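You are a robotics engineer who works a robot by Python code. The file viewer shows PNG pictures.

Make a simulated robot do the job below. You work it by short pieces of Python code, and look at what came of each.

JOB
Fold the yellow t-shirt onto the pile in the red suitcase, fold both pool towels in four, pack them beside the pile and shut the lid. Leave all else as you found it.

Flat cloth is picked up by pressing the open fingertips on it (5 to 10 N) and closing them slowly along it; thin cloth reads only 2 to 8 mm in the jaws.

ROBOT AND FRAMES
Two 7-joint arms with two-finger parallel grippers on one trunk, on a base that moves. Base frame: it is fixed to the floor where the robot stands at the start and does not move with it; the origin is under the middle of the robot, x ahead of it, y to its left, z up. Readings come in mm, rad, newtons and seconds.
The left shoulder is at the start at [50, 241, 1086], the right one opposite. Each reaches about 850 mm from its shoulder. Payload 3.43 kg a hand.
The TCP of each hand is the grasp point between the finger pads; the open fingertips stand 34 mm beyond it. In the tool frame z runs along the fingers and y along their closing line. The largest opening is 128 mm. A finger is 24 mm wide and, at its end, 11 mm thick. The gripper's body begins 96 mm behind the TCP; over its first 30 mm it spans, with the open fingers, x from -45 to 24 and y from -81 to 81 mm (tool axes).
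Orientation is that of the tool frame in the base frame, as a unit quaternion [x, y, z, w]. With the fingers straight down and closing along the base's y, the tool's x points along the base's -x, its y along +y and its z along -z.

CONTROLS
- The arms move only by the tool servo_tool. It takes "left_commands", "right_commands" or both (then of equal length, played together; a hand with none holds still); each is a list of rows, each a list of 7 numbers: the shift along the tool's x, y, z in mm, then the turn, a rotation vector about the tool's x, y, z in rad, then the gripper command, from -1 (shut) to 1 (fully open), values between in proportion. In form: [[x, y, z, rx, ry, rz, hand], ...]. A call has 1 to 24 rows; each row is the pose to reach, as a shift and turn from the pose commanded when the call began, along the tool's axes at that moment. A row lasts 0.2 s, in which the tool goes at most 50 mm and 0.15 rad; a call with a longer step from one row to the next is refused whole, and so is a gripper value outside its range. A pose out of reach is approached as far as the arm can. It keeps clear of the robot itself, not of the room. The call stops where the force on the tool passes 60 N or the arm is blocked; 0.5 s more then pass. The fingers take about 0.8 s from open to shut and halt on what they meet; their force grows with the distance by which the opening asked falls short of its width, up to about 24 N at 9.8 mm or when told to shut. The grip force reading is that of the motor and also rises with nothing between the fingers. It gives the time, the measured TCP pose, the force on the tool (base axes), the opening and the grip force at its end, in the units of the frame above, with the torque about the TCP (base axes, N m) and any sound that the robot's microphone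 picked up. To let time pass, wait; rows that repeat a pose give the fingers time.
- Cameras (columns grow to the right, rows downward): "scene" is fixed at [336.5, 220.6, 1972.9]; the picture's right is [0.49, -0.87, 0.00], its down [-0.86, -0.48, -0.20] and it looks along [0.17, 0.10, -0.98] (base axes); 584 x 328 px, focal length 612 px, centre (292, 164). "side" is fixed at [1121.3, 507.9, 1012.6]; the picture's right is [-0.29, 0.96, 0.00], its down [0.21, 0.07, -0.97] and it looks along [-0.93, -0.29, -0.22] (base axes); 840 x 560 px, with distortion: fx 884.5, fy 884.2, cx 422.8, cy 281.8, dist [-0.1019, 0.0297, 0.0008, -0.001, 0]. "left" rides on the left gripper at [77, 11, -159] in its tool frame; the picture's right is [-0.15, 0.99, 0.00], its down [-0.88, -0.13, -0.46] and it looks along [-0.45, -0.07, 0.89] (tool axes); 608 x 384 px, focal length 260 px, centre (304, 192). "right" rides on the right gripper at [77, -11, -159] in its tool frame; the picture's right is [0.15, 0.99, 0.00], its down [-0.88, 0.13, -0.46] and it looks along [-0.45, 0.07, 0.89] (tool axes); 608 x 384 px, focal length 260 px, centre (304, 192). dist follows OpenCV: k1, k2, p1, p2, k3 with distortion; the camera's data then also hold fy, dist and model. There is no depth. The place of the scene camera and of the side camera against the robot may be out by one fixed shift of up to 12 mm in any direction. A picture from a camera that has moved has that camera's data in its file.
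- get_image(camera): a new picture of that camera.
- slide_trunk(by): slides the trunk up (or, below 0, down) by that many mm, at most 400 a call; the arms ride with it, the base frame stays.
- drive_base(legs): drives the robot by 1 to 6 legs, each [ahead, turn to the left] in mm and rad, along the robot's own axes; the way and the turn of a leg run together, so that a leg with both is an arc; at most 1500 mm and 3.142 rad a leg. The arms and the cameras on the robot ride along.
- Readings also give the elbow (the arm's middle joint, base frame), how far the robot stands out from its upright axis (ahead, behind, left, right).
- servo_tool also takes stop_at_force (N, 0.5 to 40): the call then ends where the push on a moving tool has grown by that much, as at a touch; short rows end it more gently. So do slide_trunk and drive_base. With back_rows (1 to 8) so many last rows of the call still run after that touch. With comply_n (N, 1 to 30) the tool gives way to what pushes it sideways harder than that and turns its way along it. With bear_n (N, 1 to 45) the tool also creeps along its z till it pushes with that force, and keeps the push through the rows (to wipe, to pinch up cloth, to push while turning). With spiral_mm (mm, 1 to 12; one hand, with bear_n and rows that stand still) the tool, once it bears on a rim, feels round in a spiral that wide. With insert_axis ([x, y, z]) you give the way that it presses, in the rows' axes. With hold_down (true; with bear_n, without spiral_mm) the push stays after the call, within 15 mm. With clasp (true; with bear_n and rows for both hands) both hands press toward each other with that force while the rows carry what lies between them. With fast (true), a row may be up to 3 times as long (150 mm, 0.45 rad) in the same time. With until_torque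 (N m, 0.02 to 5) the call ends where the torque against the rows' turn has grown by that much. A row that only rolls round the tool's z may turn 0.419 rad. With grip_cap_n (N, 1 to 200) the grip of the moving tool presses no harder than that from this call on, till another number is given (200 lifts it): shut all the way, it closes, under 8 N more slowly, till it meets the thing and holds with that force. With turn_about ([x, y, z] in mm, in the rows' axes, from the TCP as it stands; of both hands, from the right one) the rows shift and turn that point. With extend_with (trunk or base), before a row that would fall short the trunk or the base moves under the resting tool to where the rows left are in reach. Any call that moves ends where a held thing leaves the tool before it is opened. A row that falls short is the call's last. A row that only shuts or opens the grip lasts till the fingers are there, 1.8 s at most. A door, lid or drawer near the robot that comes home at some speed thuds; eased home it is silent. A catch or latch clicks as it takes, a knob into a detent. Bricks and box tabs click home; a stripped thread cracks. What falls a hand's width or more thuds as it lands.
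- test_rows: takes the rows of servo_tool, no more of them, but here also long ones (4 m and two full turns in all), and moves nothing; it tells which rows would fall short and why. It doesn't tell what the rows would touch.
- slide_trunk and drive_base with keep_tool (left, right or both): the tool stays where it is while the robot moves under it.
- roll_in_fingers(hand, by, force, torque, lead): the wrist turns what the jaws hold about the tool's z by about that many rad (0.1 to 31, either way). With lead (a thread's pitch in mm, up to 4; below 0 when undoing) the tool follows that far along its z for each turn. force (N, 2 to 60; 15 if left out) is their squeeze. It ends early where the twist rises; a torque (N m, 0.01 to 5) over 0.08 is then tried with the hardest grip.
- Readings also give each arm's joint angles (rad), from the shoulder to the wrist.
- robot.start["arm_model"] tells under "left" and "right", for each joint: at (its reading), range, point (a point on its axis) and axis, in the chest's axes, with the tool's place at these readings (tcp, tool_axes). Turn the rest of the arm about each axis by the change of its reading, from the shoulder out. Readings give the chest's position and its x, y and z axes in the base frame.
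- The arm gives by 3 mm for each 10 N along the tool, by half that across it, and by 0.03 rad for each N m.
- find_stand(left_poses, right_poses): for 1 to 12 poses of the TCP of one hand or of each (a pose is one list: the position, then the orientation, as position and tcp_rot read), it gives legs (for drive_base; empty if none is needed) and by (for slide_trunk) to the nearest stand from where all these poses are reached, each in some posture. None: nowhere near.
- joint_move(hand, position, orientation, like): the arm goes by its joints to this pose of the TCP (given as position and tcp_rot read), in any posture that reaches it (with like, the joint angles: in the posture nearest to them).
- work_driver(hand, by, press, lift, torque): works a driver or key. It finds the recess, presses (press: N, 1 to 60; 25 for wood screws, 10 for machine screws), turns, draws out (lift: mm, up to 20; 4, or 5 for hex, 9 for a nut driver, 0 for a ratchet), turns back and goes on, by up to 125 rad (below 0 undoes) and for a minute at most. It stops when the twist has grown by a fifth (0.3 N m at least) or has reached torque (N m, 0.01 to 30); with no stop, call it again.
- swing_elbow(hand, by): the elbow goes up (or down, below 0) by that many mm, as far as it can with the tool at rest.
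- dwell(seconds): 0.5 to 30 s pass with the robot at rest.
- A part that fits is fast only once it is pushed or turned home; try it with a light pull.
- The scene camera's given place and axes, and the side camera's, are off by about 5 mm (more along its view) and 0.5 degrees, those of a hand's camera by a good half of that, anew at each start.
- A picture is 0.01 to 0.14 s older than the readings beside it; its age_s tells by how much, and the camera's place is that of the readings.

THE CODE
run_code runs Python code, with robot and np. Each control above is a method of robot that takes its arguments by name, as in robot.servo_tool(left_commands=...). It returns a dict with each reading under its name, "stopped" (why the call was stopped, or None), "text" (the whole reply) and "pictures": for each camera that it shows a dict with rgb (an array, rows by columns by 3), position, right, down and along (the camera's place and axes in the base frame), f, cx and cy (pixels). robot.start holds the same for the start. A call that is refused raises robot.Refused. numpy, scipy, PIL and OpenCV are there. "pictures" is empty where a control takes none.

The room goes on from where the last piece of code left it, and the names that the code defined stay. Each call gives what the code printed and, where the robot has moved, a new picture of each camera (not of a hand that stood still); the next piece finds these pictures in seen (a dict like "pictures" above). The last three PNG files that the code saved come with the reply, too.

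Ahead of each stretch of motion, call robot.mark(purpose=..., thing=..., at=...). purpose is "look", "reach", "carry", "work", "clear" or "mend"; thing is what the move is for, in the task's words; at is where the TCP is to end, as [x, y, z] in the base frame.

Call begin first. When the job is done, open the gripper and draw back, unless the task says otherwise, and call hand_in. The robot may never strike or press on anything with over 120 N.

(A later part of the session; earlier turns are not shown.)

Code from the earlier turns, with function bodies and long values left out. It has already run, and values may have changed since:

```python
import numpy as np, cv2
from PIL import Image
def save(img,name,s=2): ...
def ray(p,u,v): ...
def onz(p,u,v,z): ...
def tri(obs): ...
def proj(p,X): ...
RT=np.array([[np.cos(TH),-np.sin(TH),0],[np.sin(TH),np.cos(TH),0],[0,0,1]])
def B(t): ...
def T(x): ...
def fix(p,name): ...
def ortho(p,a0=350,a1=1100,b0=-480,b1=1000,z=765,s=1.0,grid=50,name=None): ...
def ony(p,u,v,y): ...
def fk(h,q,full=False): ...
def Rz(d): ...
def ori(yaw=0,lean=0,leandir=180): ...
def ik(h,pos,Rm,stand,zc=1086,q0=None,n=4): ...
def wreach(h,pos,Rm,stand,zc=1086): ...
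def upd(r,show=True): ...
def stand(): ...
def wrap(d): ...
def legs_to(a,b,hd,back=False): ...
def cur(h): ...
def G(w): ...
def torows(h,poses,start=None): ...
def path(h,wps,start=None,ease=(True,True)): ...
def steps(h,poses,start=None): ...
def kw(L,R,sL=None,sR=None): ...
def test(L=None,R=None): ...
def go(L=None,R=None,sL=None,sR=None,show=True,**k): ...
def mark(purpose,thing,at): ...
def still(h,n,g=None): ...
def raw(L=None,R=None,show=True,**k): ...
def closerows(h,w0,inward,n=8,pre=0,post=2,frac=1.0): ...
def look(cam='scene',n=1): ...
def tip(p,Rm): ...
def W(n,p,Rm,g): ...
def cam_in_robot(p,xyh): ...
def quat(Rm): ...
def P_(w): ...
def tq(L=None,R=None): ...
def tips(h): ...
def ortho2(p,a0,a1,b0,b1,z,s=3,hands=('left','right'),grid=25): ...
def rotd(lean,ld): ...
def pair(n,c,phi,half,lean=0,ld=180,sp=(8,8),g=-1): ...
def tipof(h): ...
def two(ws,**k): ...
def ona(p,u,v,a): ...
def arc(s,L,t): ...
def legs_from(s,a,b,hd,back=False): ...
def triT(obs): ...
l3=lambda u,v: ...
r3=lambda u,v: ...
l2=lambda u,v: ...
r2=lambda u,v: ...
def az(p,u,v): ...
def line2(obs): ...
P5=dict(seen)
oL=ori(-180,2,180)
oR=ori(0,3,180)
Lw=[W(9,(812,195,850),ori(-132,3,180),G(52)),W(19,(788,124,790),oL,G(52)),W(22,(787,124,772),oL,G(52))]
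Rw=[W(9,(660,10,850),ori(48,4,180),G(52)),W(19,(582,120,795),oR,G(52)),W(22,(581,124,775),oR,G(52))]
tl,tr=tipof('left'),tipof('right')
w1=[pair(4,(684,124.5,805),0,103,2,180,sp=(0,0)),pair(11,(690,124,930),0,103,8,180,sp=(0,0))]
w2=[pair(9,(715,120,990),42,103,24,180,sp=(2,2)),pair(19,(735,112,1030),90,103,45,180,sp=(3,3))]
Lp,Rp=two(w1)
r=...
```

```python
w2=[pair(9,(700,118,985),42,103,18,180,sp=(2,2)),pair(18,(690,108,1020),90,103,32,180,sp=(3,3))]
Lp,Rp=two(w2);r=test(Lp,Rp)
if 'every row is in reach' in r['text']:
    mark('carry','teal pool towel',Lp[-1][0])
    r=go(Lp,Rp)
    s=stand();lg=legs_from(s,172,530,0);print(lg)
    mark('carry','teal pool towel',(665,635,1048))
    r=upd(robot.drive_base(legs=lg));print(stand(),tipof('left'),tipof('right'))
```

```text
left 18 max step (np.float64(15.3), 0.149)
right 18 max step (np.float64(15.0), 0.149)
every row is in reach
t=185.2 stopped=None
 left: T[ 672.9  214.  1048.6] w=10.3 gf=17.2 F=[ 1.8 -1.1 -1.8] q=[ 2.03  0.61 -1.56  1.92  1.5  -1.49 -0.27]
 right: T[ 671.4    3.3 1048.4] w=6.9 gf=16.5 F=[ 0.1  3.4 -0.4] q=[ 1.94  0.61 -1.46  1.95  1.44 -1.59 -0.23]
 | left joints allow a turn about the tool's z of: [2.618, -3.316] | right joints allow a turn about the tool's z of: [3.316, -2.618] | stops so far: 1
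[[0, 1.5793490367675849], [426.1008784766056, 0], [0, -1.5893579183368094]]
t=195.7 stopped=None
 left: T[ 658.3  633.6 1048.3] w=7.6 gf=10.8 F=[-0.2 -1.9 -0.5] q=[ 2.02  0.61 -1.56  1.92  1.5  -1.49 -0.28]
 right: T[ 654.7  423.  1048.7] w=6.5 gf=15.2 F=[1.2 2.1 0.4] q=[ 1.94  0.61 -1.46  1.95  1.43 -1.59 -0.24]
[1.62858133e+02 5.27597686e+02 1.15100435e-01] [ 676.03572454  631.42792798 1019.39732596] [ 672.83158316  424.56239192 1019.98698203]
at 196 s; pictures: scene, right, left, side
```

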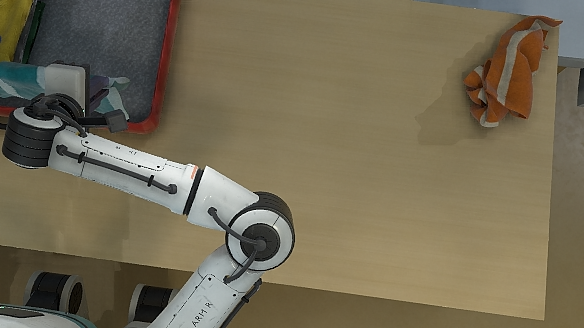

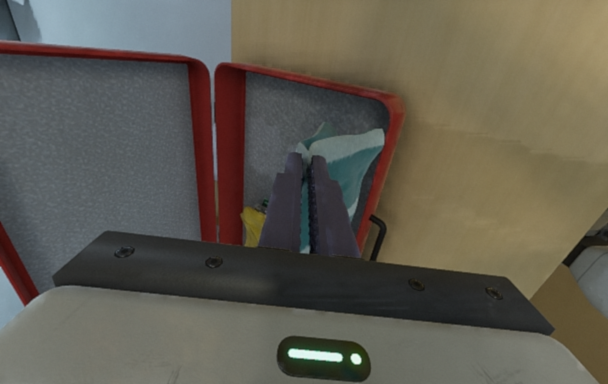

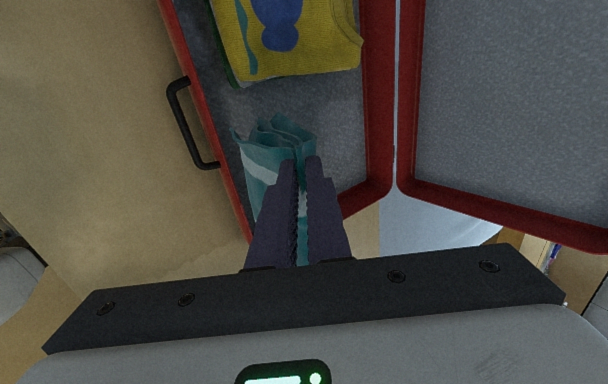

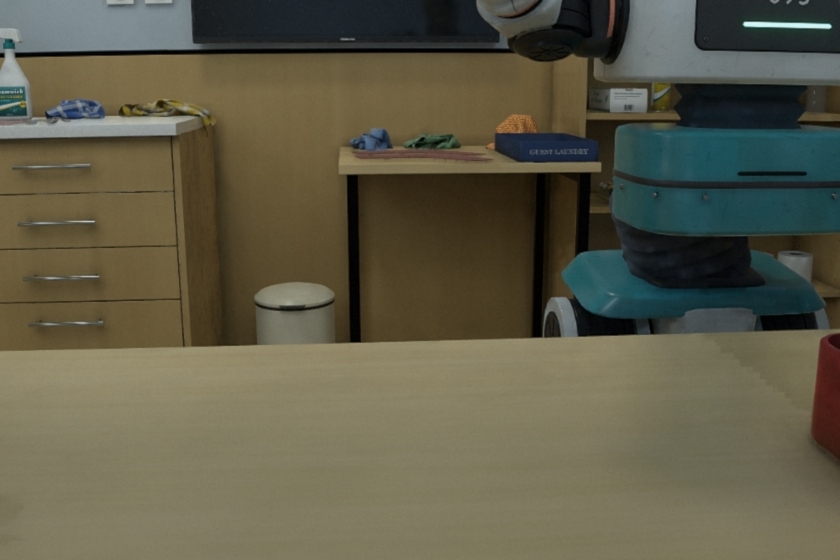

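```python
mark('carry','teal pool towel',(738,634,1048))
r=upd(robot.drive_base(legs=[[80,0]]));print(stand(),tipof('left'),tipof('right'))
cb=532
wa=[pair(7,(745,cb,908),90,103,24,180,sp=(3,3)),pair(10,(780,cb,893),90,103,22,180,sp=(3,3)),pair(14,(838,cb,866),90,103,20,180,sp=(3,3)),pair(18,(892,cb,830),90,103,18,180,sp=(3,3)),pair(21,(928,cb,799),90,103,18,180,sp=(3,3)),pair(24,(948,cb,783),90,103,19,180,sp=(3,3))]
Lp,Rp=two(wa);r=test(Lp,Rp)
if 'every row is in reach' in r['text']:
    mark('carry','teal pool towel',Lp[-1][0])
    r=go(Lp,Rp)
    P7={h:look(h) for h in('left','right')}
    Image.fromarray(np.hstack([ortho2(P7[h],740,1020,370,700,785,2.4) for h in('left','right')])).save('o1.png')
```

```text
t=197.1 stopped=None
 left: T[ 736.9  633.1 1048. ] w=7.6 gf=10.8 F=[-0.7 -1.8  0.9] q=[ 2.02  0.61 -1.56  1.92  1.5  -1.49 -0.28]
 right: T[ 733.   422.5 1048.5] w=6.5 gf=15.2 F=[1.  1.7 0.5] q=[ 1.94  0.61 -1.46  1.95  1.44 -1.59 -0.24]
[2.41630196e+02 5.27707465e+02 1.15100435e-01] [ 754.69147854  630.93085902 1019.10536162] [ 751.1608132   423.995033   1019.78221949]
left 24 max step (np.float64(25.9), 0.023)
right 24 max step (np.float64(25.9), 0.025)
every row is in reach
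t=202.7 stopped=None
 left: T[935.9 636.5 816.2] w=7.7 gf=10.7 F=[-1.3 -1.1  1.5] q=[ 1.52  0.14 -1.67  0.71  1.48 -1.16 -0.97]
 right: T[936.4 428.  816.6] w=6.7 gf=15.8 F=[-3.2  1.5  3.3] q=[ 1.48  0.13 -1.57  0.7   1.38 -1.2  -0.97]
 | left joints allow a turn about the tool's z of: [1.92, -4.014] | right joints allow a turn about the tool's z of: [4.014, -1.92] | stops so far: 1
at 203 s; pictures: scene, right, left, side, o1.png
```

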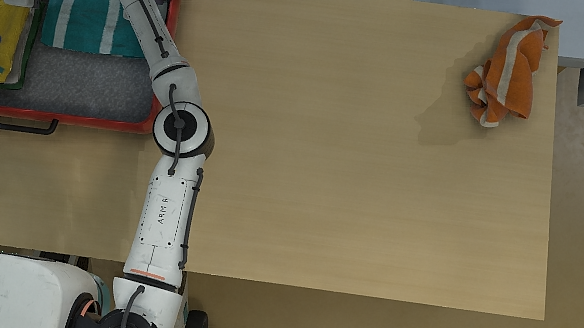

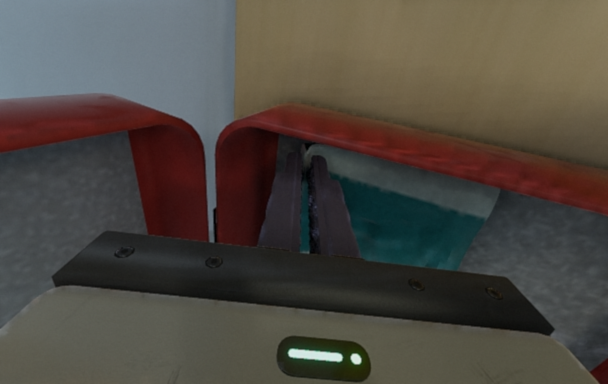

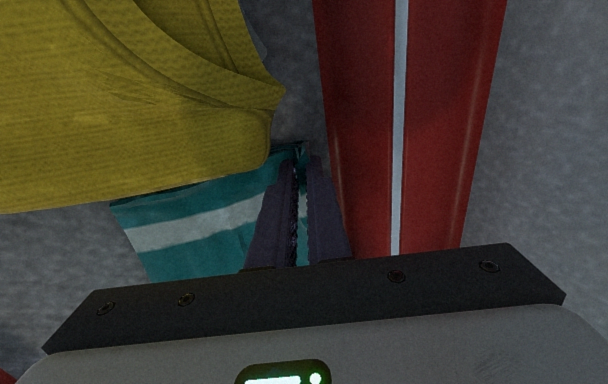

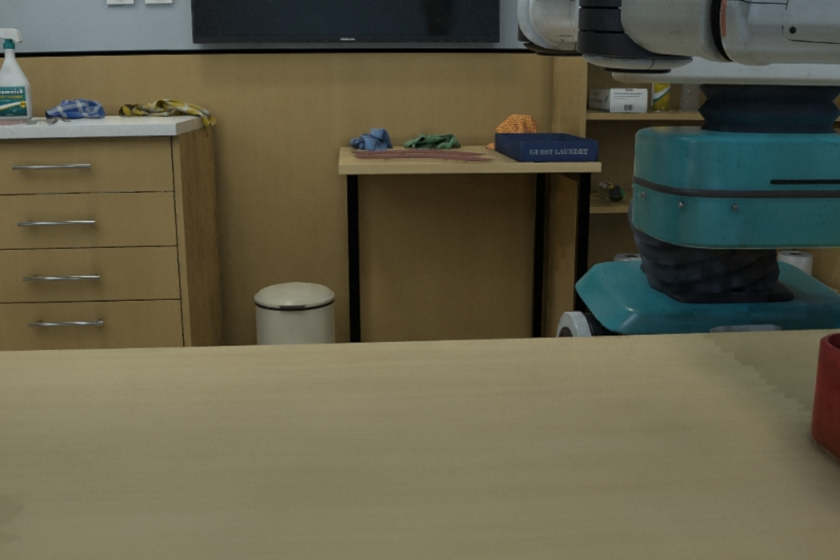

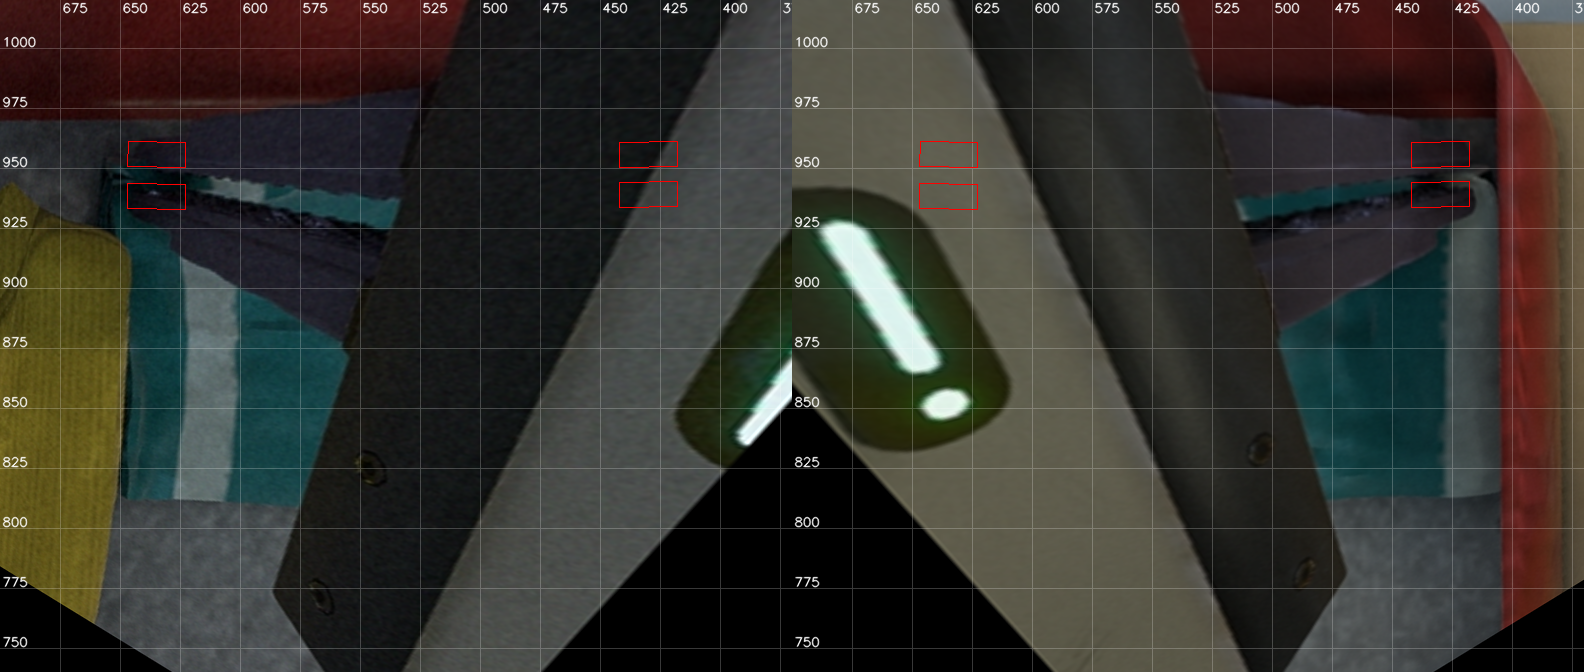

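```python
wb=[pair(3,(955,cb,784),90,103,19,180,sp=(3,3)),pair(6,(955,cb,786),90,103,19,180,sp=(3,3),g=G(19)),pair(10,(955,cb,830),90,103,20,180,sp=(3,3),g=G(19)),pair(14,(925,cb,900),90,103,22,180,sp=(3,3),g=G(24)),pair(20,(800,cb,985),90,110,24,180,sp=(3,3),g=G(44))]
Lp,Rp=two(wb);r=test(Lp,Rp)
if 'every row is in reach' in r['text']:
    mark('clear','teal pool towel',Lp[-1][0])
    r=go(Lp,Rp)
    P8={h:look(h) for h in('left','right')}
    Image.fromarray(np.hstack([ortho(P8[h],640,1020,370,700,790,2.4,25) for h in('left','right')])).save('o1.png')
```

```text
left 20 max step (np.float64(31.1), 0.013)
right 20 max step (np.float64(31.1), 0.013)
every row is in reach
t=207.2 stopped=None
 left: T[ 787.   644.7 1014.7] w=42.8 gf=0.2 F=[ 0.1 -2.1 -0.6] q=[ 1.93  0.56 -1.6   1.67  1.54 -1.47 -0.46]
 right: T[ 785.6  419.  1014.2] w=43.7 gf=0.0 F=[2.1 1.2 1.1] q=[ 1.85  0.55 -1.49  1.67  1.48 -1.54 -0.44]
 | left joints allow a turn about the tool's z of: [2.443, -3.491] | right joints allow a turn about the tool's z of: [3.491, -2.443] | stops so far: 1
at 207 s; pictures: scene, right, left, side, o1.png
```

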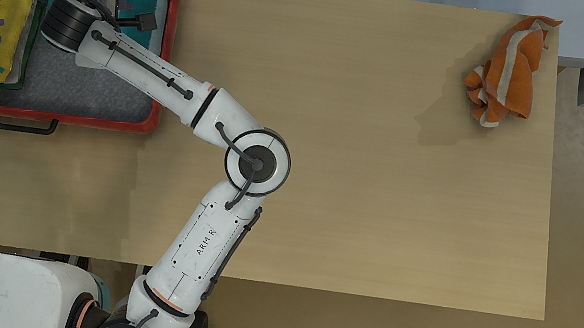

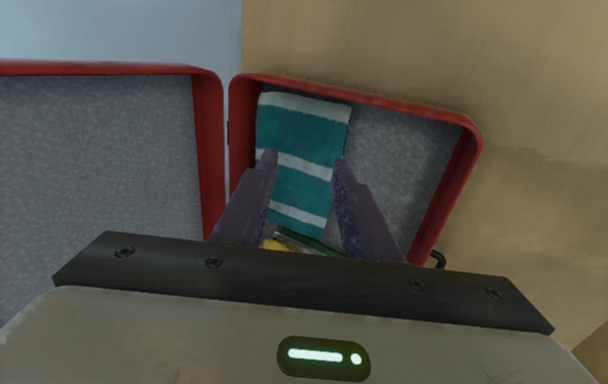

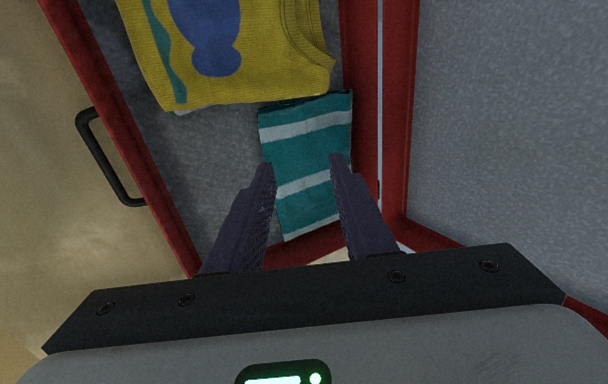

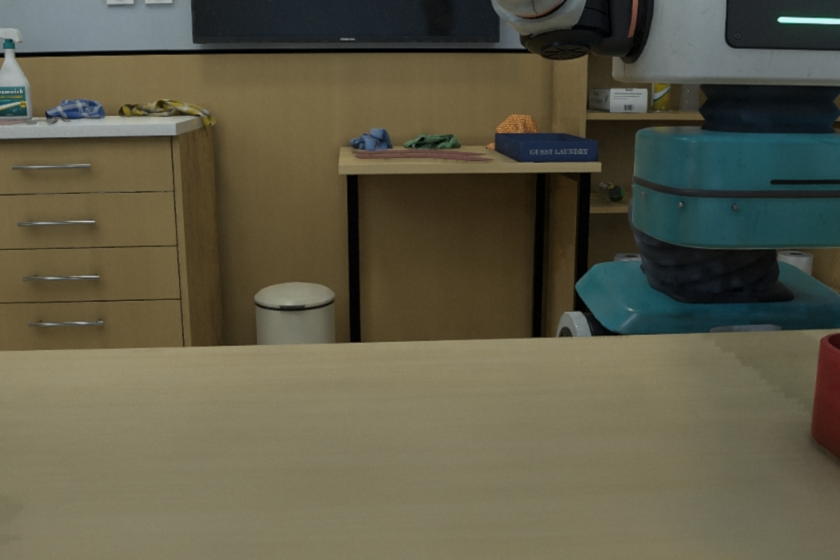

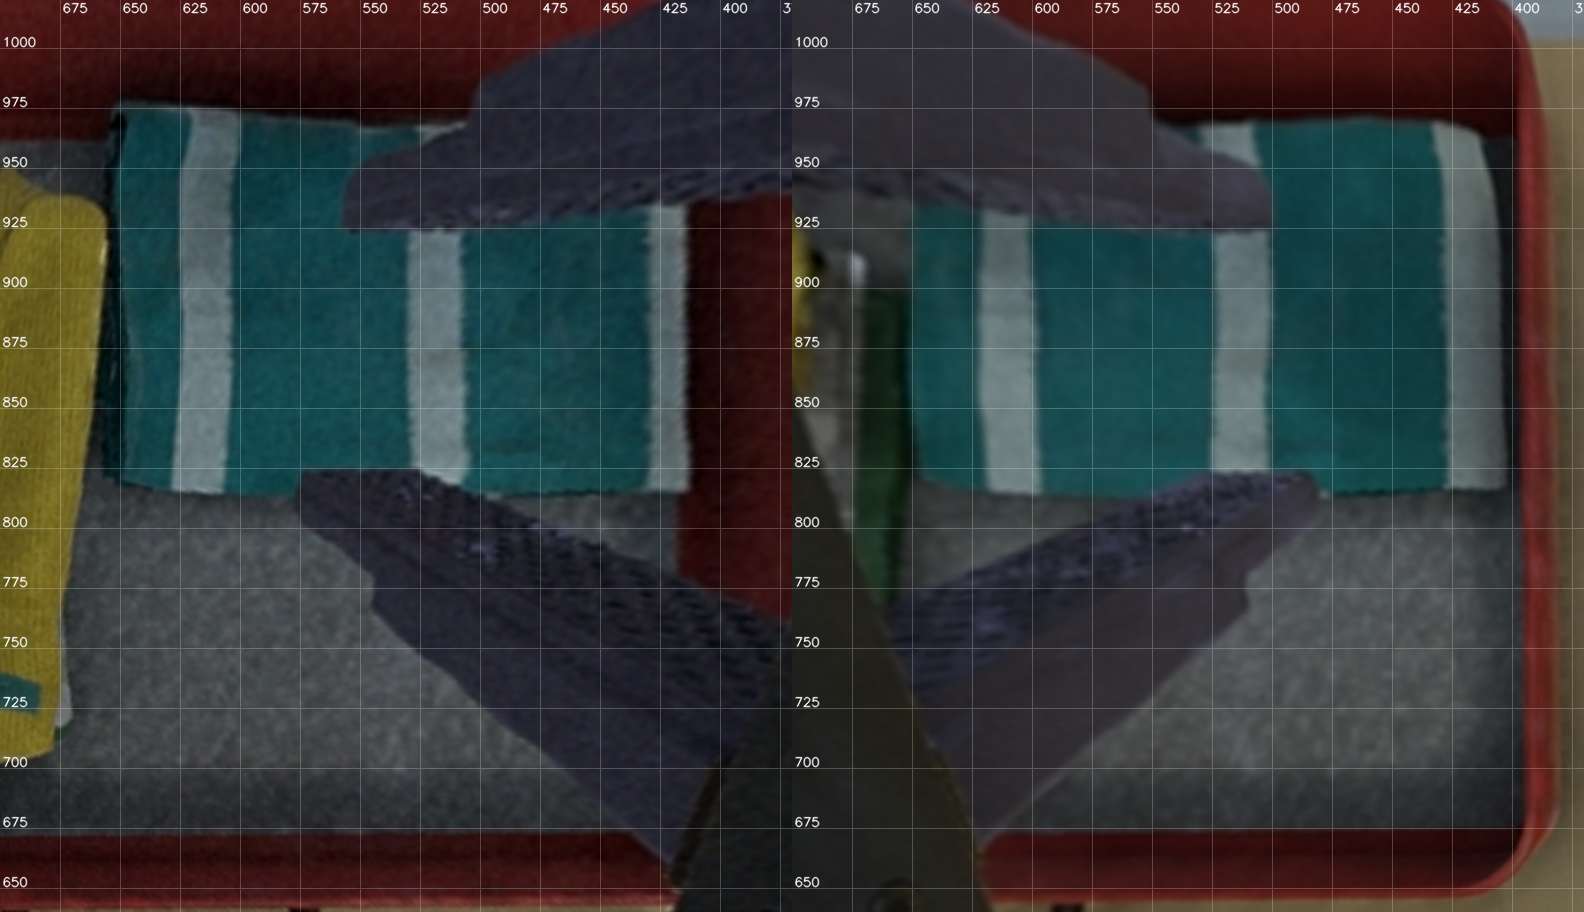

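```python
save(P5['left']['rgb'][125:240,370:520],'l.png',9)
save(P5['right']['rgb'][0:100,50:240],'r.png',8)
S6=look('scene',6)
save(S6['rgb'][5:135,455:570],'s.png',9)
```

```text
at 207 s; pictures: l.png, r.png, s.png
```

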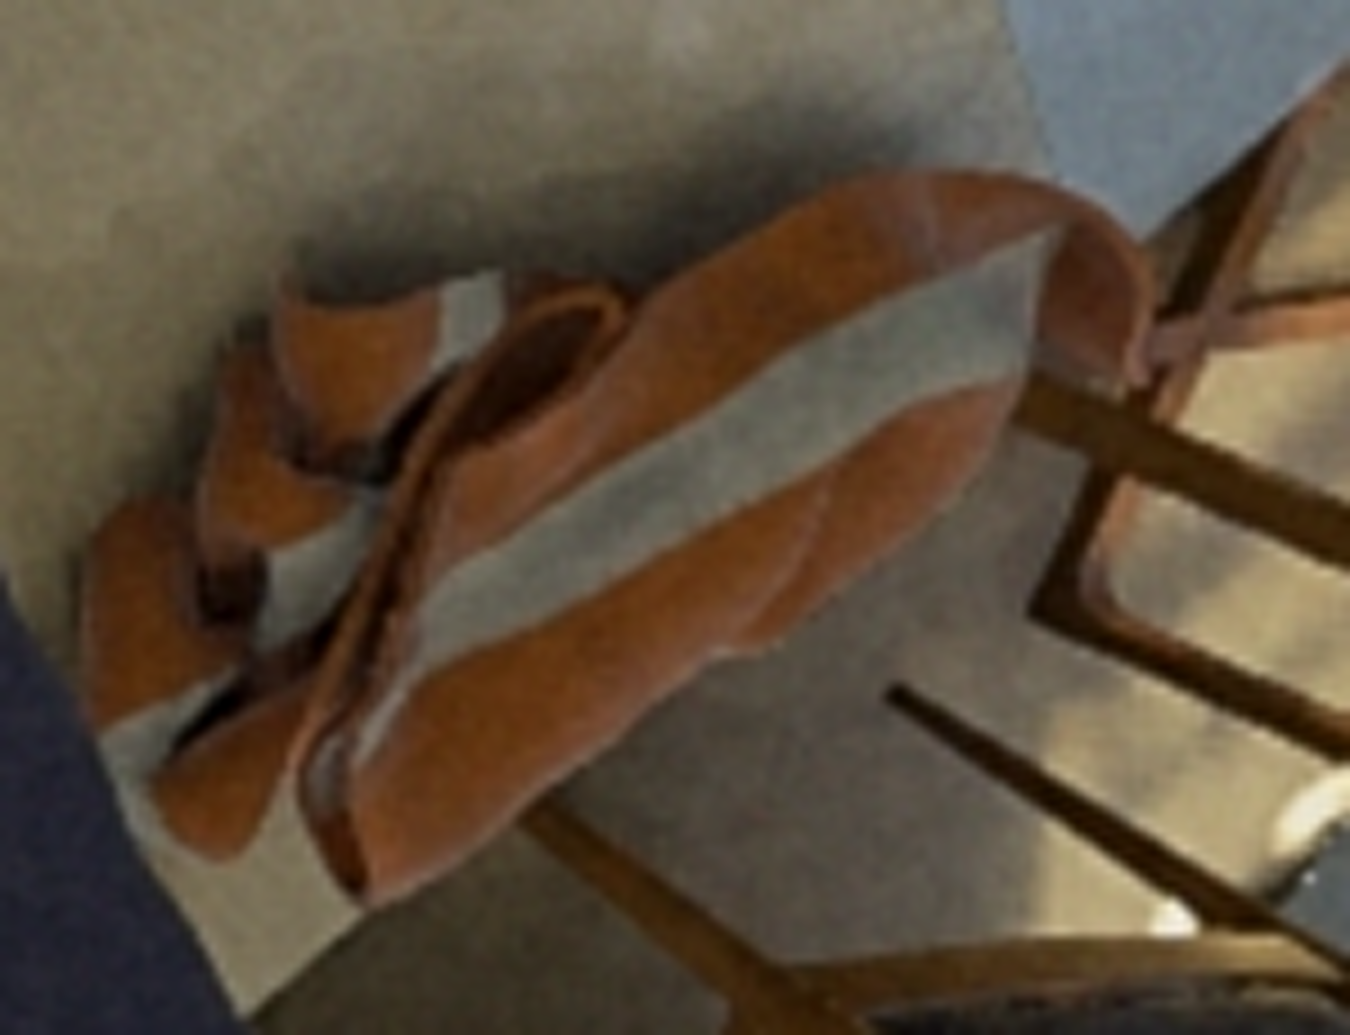

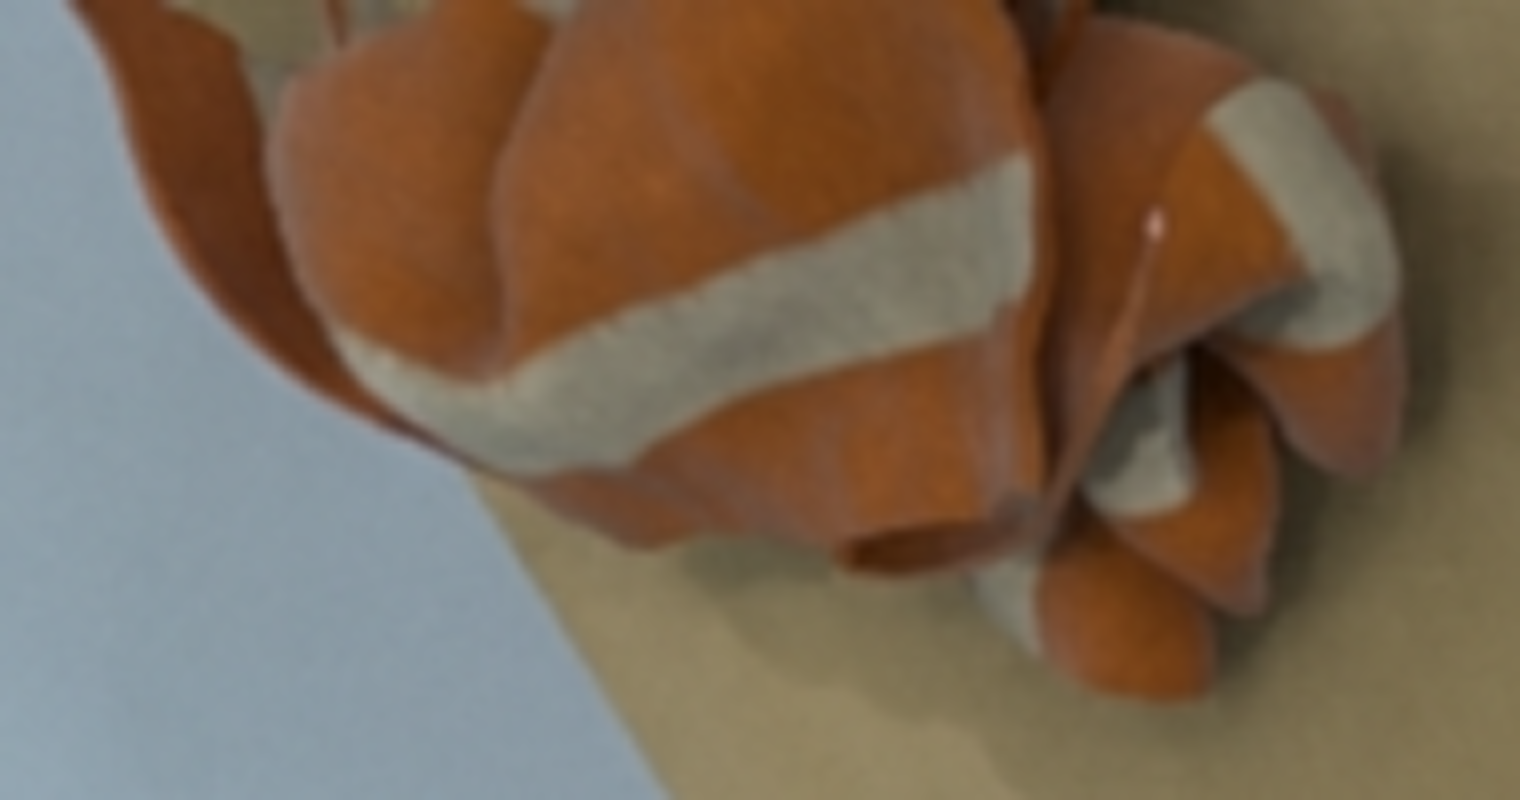

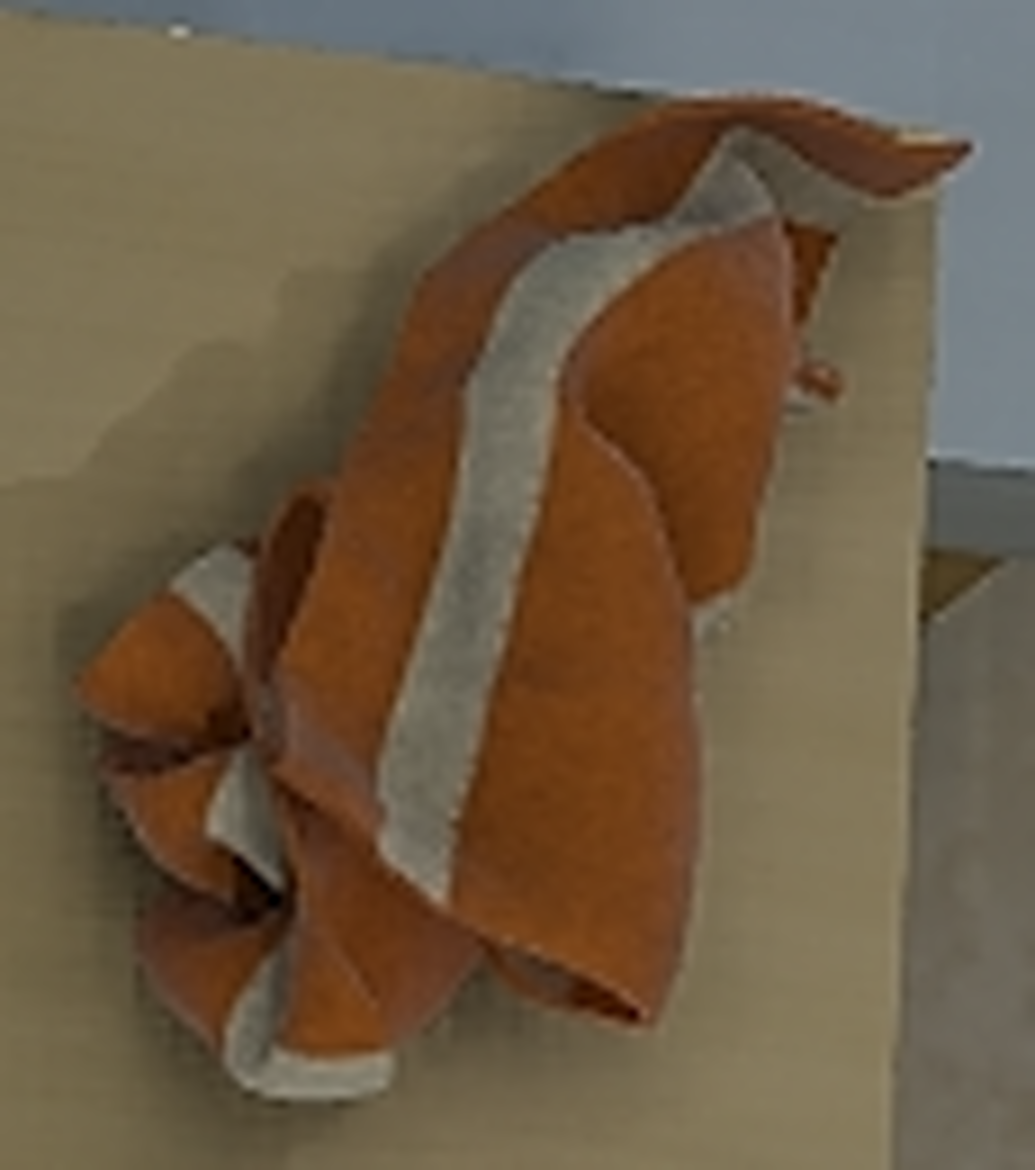

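```python
sl=lambda u,v:(P5['left'],370+u/9,125+v/9);sr=lambda u,v:(P5['right'],50+u/8,v/8);ss=lambda u,v:(S6,455+u/9,5+v/9)
print('C2',triT([ss(970,146),sl(1143,385)]))
print('C2 side-edge pt',triT([ss(885,195),sl(1085,385),sr(170,0)]))
print('C1',triT([ss(272,768),sl(440,462),sr(1030,505)]),triT([ss(272,768),sr(1030,505)]))
print('stripe end 1',triT([ss(381,850),sl(408,678),sr(1030,275)]))
print('stripe end 2',triT([ss(447,908),sl(356,762),sr(1030,155)]))
print('fold near',triT([ss(652,1025),sl(368,905)]))
print('loop top',triT([ss(320,482),sl(610,292),sr(845,560)]))
print('tip of heap',triT([ss(75,688),sl(285,272),sr(1195,695)]))
print('stripe bend',triT([ss(560,380),sl(830,470),sr(500,385)]))
```

```text
C2 (array([1001., -407.,  798.]), [0.5, 0.5])
C2 side-edge pt (array([ 988., -395.,  792.]), [4.1, 3.9, 4.6])
C1 (array([ 843., -258.,  800.]), [12.4, 9.8, 2.9]) (array([ 818., -250.,  831.]), [0.1, 0.1])
stripe end 1 (array([ 813., -282.,  814.]), [4.1, 6.1, 2.1])
stripe end 2 (array([ 799., -294.,  816.]), [1.3, 1.2, 0.7])
fold near (array([ 781., -344.,  810.]), [2.5, 2.5])
loop top (array([ 904., -267.,  790.]), [1.2, 0.7, 0.6])
tip of heap (array([ 857., -221.,  769.]), [2.2, 1.2, 1.8])
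stripe bend (array([ 912., -305.,  832.]), [3.5, 3.6, 0.7])
at 207 s; pictures: none, as the robot has not moved
```

```python
s1=arc(stand(),-85,-0.35);lg=[[-85,-0.35]]+legs_from(s1,158,-112,0);print(s1,lg)
mark('reach','orange pool towel',(703,5,1015))
r=upd(robot.drive_base(legs=lg));s=stand();print(s)
L=252-s[0]
if 20<L<130 and abs(s[2])<5:
    mark('reach','orange pool towel',(797,5,1015))
    r=upd(robot.drive_base(legs=[[float(L),float(np.radians(-s[2]))]]));print(stand())
```

```text
[158.73432689 542.20964281 -19.93842239] [[-85, -0.35], [0, -1.2239276720709618], [654.2100549364362, 0], [0, 1.5719187905017367]]
t=218.6 stopped=None
 left: T[ 727.6    2.  1014.4] w=42.8 gf=0.1 F=[0.4 0.  0.7] q=[ 1.93  0.55 -1.6   1.66  1.54 -1.47 -0.46]
 right: T[ 724.8 -222.9 1014. ] w=43.7 gf=0.2 F=[ 0.5  1.  -0.1] q=[ 1.85  0.55 -1.49  1.67  1.48 -1.54 -0.45]
[ 182.14025588 -108.25214635   -0.3432658 ]
t=219.9 stopped=None
 left: T[ 798.3    5.9 1014.2] w=42.8 gf=0.0 F=[ 1.  -0.5  0.1] q=[ 1.93  0.55 -1.6   1.66  1.54 -1.47 -0.46]
 right: T[ 797.2 -218.7 1013.7] w=43.7 gf=0.1 F=[-0.2  1.2  0.4] q=[ 1.85  0.55 -1.49  1.67  1.48 -1.54 -0.45]
[ 2.47767129e+02 -1.08745666e+02  1.72396215e-01]
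at 220 s; pictures: scene, right, left, side
```

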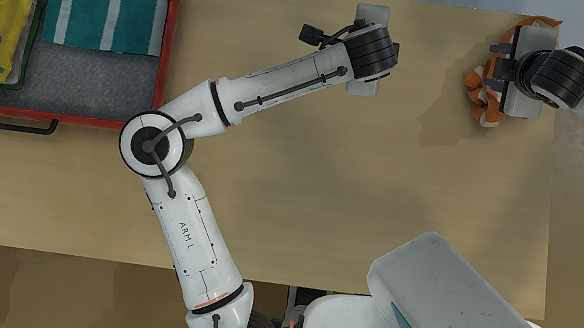

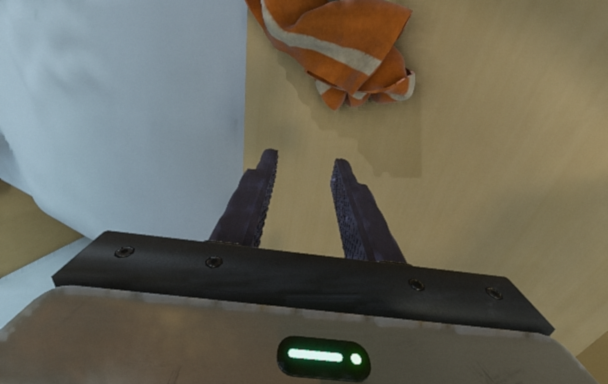

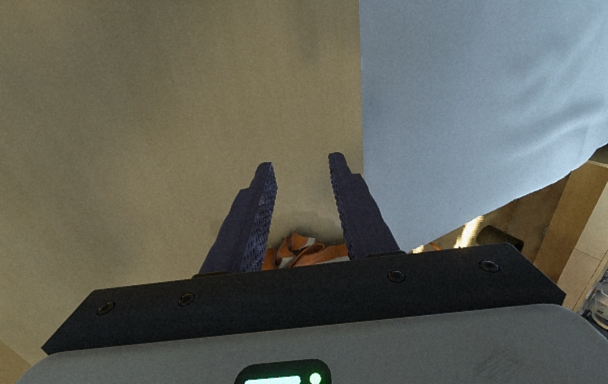

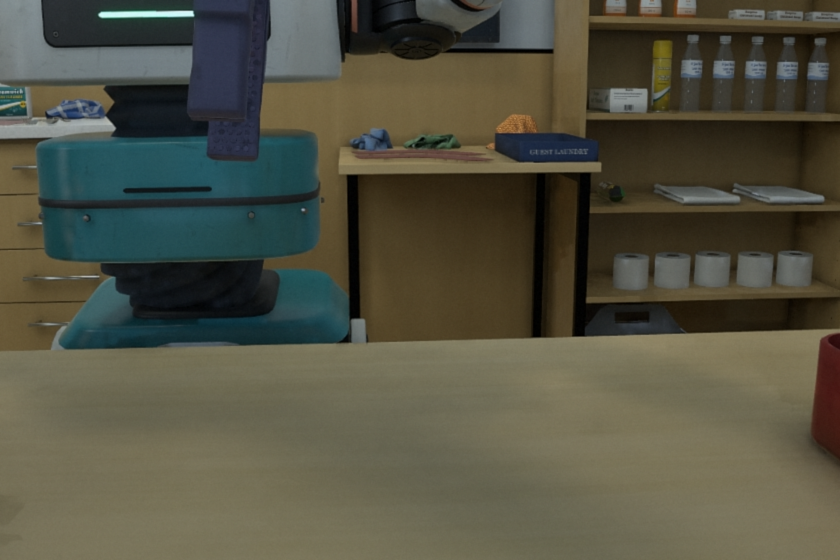

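```python
oL=ori(-12,30,100);oR=ori(90,28,180)
Lp=path('left',[W(9,(825,-110,930),ori(-52,24,140),G(36)),W(18,(835,-222,868),oL,G(32))])
Rp=path('right',[W(9,(895,-335,930),ori(90,27,185),G(44)),W(18,(972,-392,850),oR,G(46))])
r=test(Lp,Rp)
if 'every row is in reach' in r['text']:
    mark('reach','orange pool towel',Rp[-1][0])
    r=go(Lp,Rp)
    P9={h:look(h,3) for h in('left','right')}
    save(P9['left']['rgb'][30:270,110:450],'l.png',4.5);save(P9['right']['rgb'][30:270,170:510],'r.png',4.5)
```

```text
left 18 max step (np.float64(20.8), 0.142)
right 18 max step (np.float64(23.2), 0.009)
every row is in reach
t=224.0 stopped=None
 left: T[ 832.3 -205.2  898.2] w=33.8 gf=0.1 F=[1.1 1.2 0.1] q=[ 1.56  0.07 -1.49  0.98  1.77 -1.18  0.66]
 right: T[ 956.4 -391.9  880.1] w=43.7 gf=0.1 F=[-0.5  1.7  1.1] q=[ 1.57  0.6  -1.56  1.07  1.33 -1.15 -1.06]
 | left joints allow a turn about the tool's z of: [3.665, -2.443] | right joints allow a turn about the tool's z of: [4.189, -1.92] | stops so far: 1
at 224 s; pictures: scene, right, left, side, l.png, r.png
```

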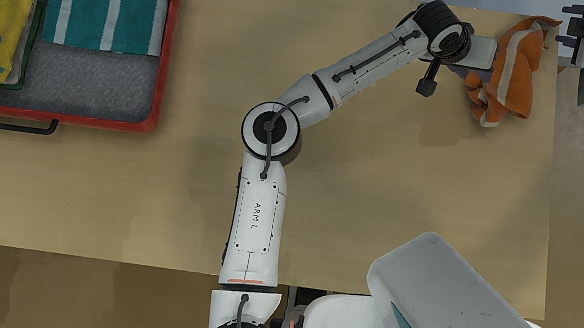

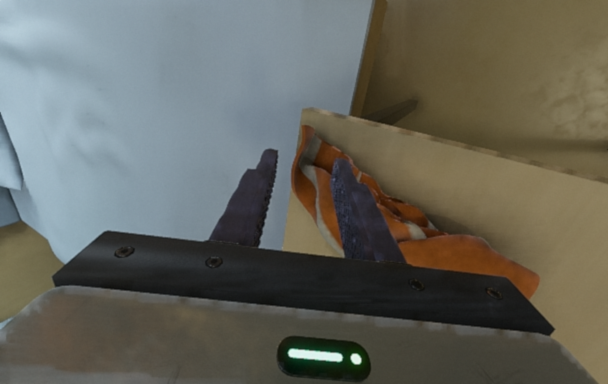

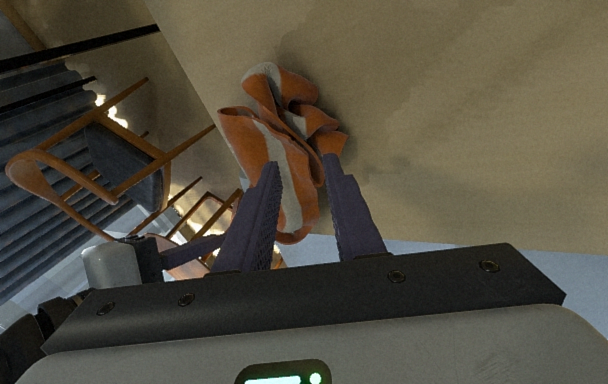

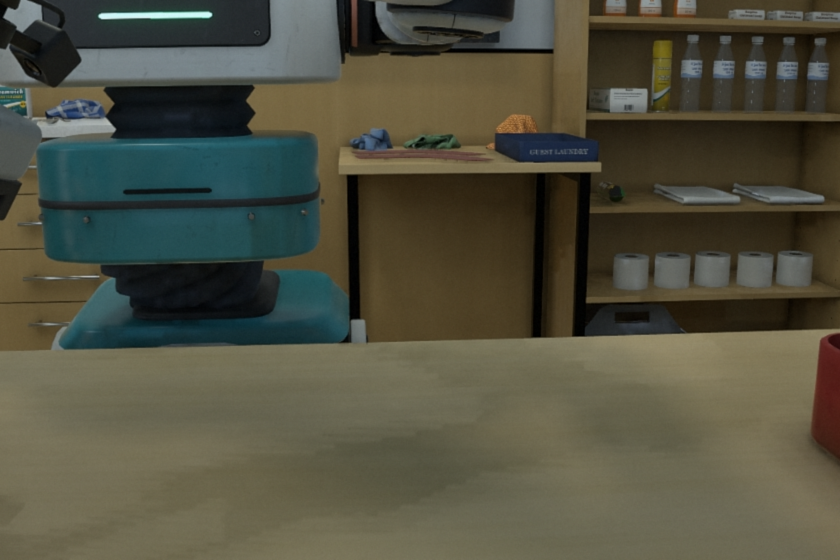

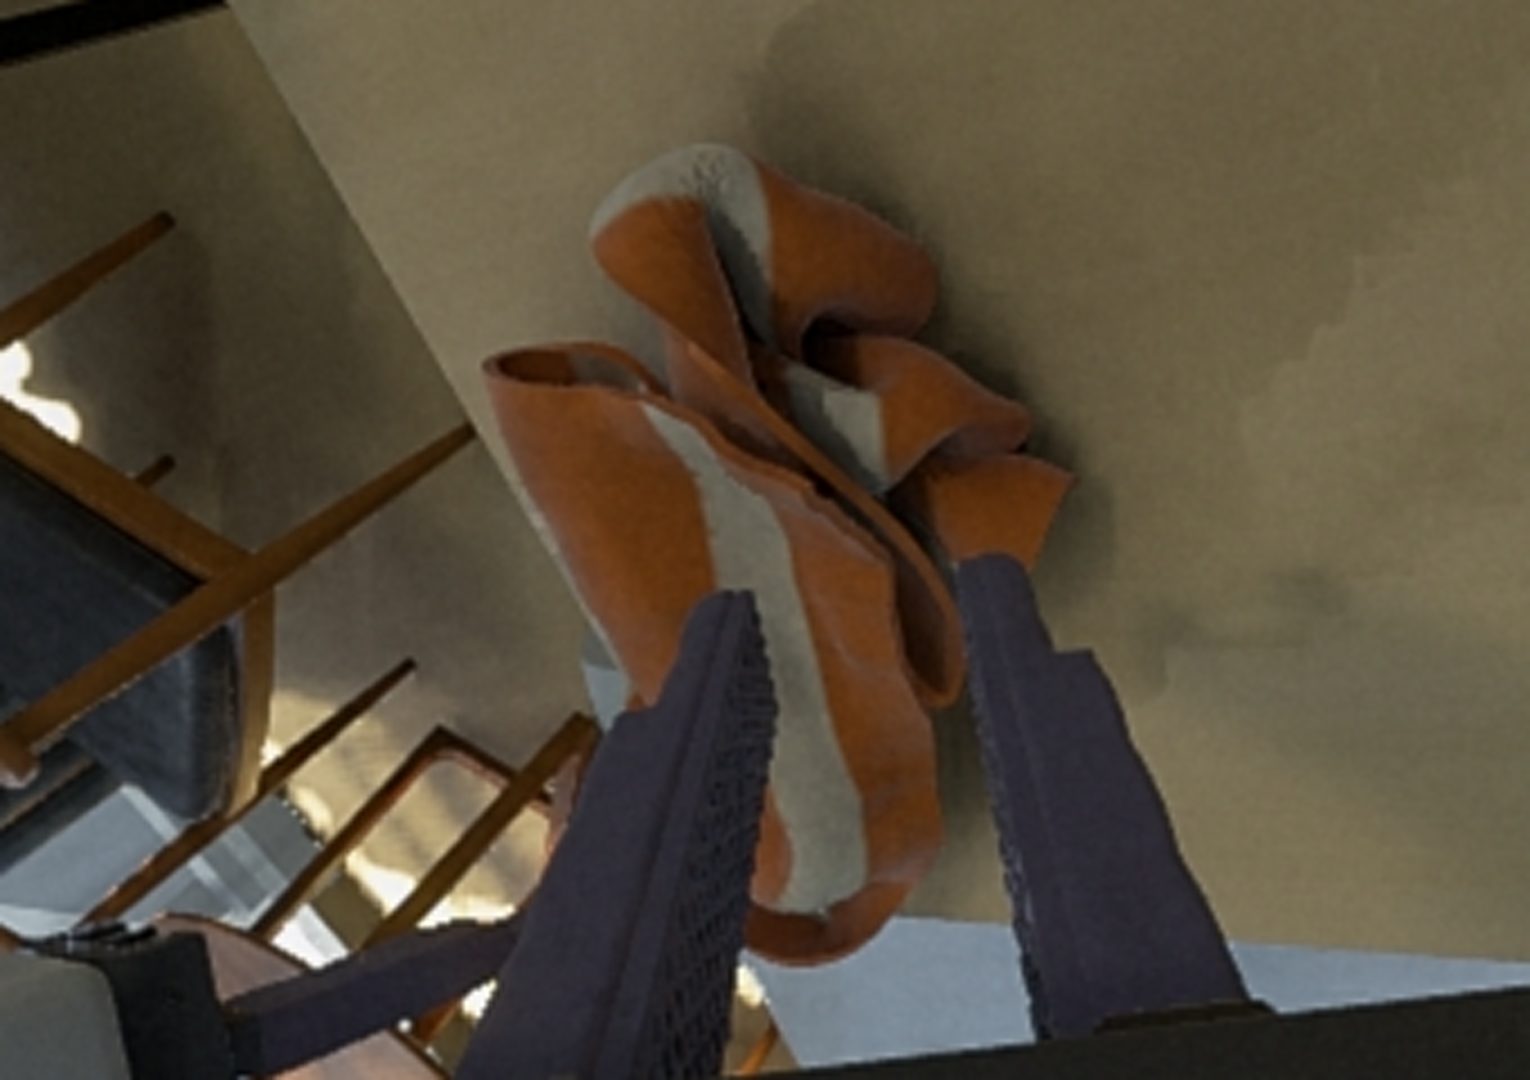

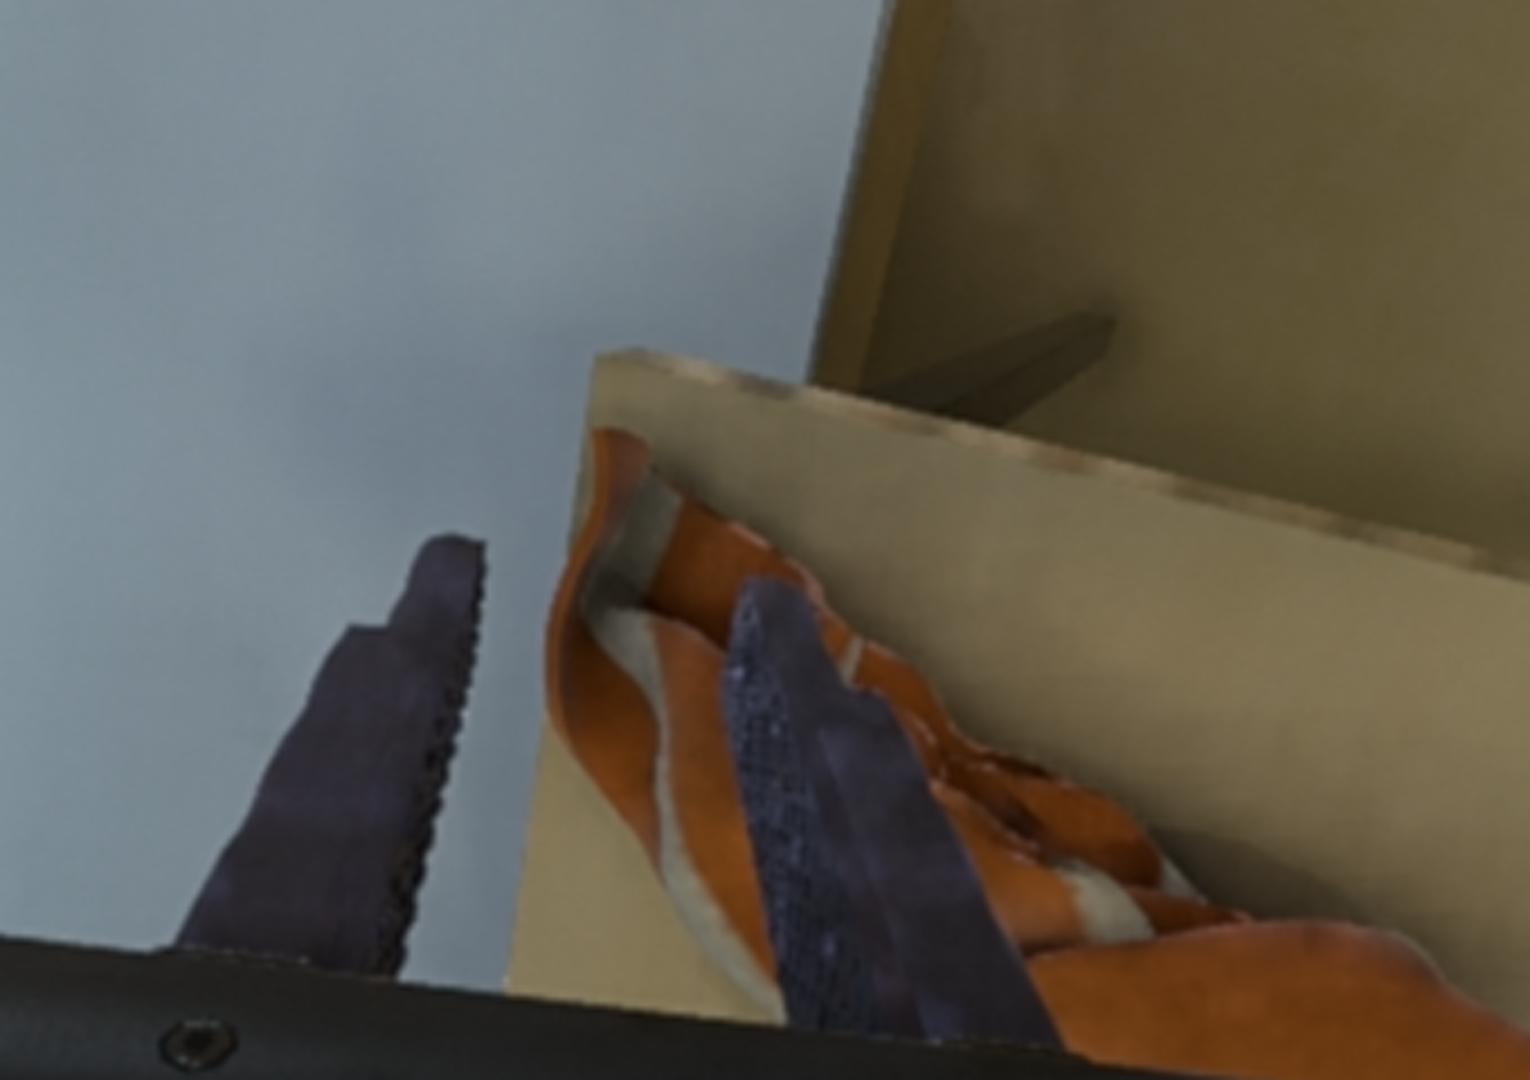

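```python
l9=lambda u,v:(P9['left'],110+u/4.5,30+v/4.5);r9=lambda u,v:(P9['right'],170+u/4.5,30+v/4.5)
print('C2',triT([ss(970,146),sl(1143,385),r9(597,430)]))
print('C2 bend',triT([ss(885,195),r9(648,445)]))
def epi(o1,curve):
    best=[]
    for k in range(len(curve)-1):
        for t in np.linspace(0,1,20):
            c=curve[k];d=curve[k+1];o2=(c[0],c[1]+(d[1]-c[1])*t,c[2]+(d[2]-c[2])*t)
            X,e=tri([o1,o2]);best.append((e[0],tuple(T(X).round(0))))
    return min(best)
cur_r=[r9(*p) for p in[(597,430),(597,500),(575,550),(552,600),(548,660),(556,720),(600,785),(660,870)]]
for p in[(930,140),(880,128),(820,105),(760,95),(690,100),(600,140)]: print(p,epi(ss(*p),cur_r))
print('stripe end on side edge',[onz(*r9(655,468),z).round(0)@RT for z in(765,775,785)])
print('C1',triT([ss(272,768),l9(815,490)]),triT([ss(272,768),l9(887,565)]),triT([ss(280,668),l9(887,565)]),triT([ss(280,668),l9(887,565),sl(440,462)]))
print('stripe ends',triT([ss(381,850),l9(765,500)]),triT([ss(447,908),l9(645,405)]))
```

```text
C2 (array([1004., -410.,  795.]), [2.4, 1.1, 2.2])
C2 bend (array([1006., -403.,  762.]), [1.8, 1.8])
(930, 140) (0.0, (np.float64(968.0), np.float64(-372.0), np.float64(862.0)))
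(880, 128) (0.0, (np.float64(1009.0), np.float64(-391.0), np.float64(785.0)))
(820, 105) (0.0, (np.float64(990.0), np.float64(-361.0), np.float64(828.0)))
(760, 95) (0.0, (np.float64(1000.0), np.float64(-354.0), np.float64(810.0)))
(690, 100) (0.1, (np.float64(1002.0), np.float64(-342.0), np.float64(801.0)))
(600, 140) (0.1, (np.float64(994.0), np.float64(-325.0), np.float64(791.0)))
stripe end on side edge [array([1003.79048021, -398.50429339,  765.        ]), array([ 999.52865254, -401.11902567,  775.        ]), array([ 995.26682487, -403.73375796,  785.        ])]
C1 (array([ 822., -250.,  832.]), [3.4, 3.4]) (array([ 835., -249.,  824.]), [13.6, 13.6]) (array([ 851., -255.,  814.]), [2.9, 2.9]) (array([ 854., -258.,  804.]), [2.1, 4.7, 2.9])
stripe ends (array([ 823., -281.,  810.]), [11.4, 11.4]) (array([ 800., -295.,  818.]), [3.5, 3.5])
at 224 s; pictures: none, as the robot has not moved
```

```python
oR=ori(90,25,180)
Rp=path('right',[W(4,(994,-390,812),ori(90,26,180),G(42)),W(8,(1004,-390,778),oR,G(40))])
r=test(None,Rp)
if 'every row is in reach' in r['text']:
    mark('reach','orange pool towel',Rp[-1][0])
    r=go(None,Rp)
    save(look('right')['rgb'][80:260,220:420],'r.png',6)
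```

```text
right 8 max step (np.float64(15.2), 0.013)
every row is in reach
t=225.8 stopped=None
 left: T[ 832.4 -205.3  898.2] w=33.8 gf=0.1 F=[1. 1. 0.] q=[ 1.56  0.07 -1.49  0.98  1.77 -1.18  0.66]
 right: T[ 989.4 -390.6  808.9] w=40.7 gf=0.1 F=[-0.   1.   0.9] q=[ 1.45  0.38 -1.52  0.63  1.37 -1.06 -1.27]
 | right joints allow a turn about the tool's z of: [4.189, -1.745] | stops so far: 1
at 226 s; pictures: scene, right, side, r.png
```

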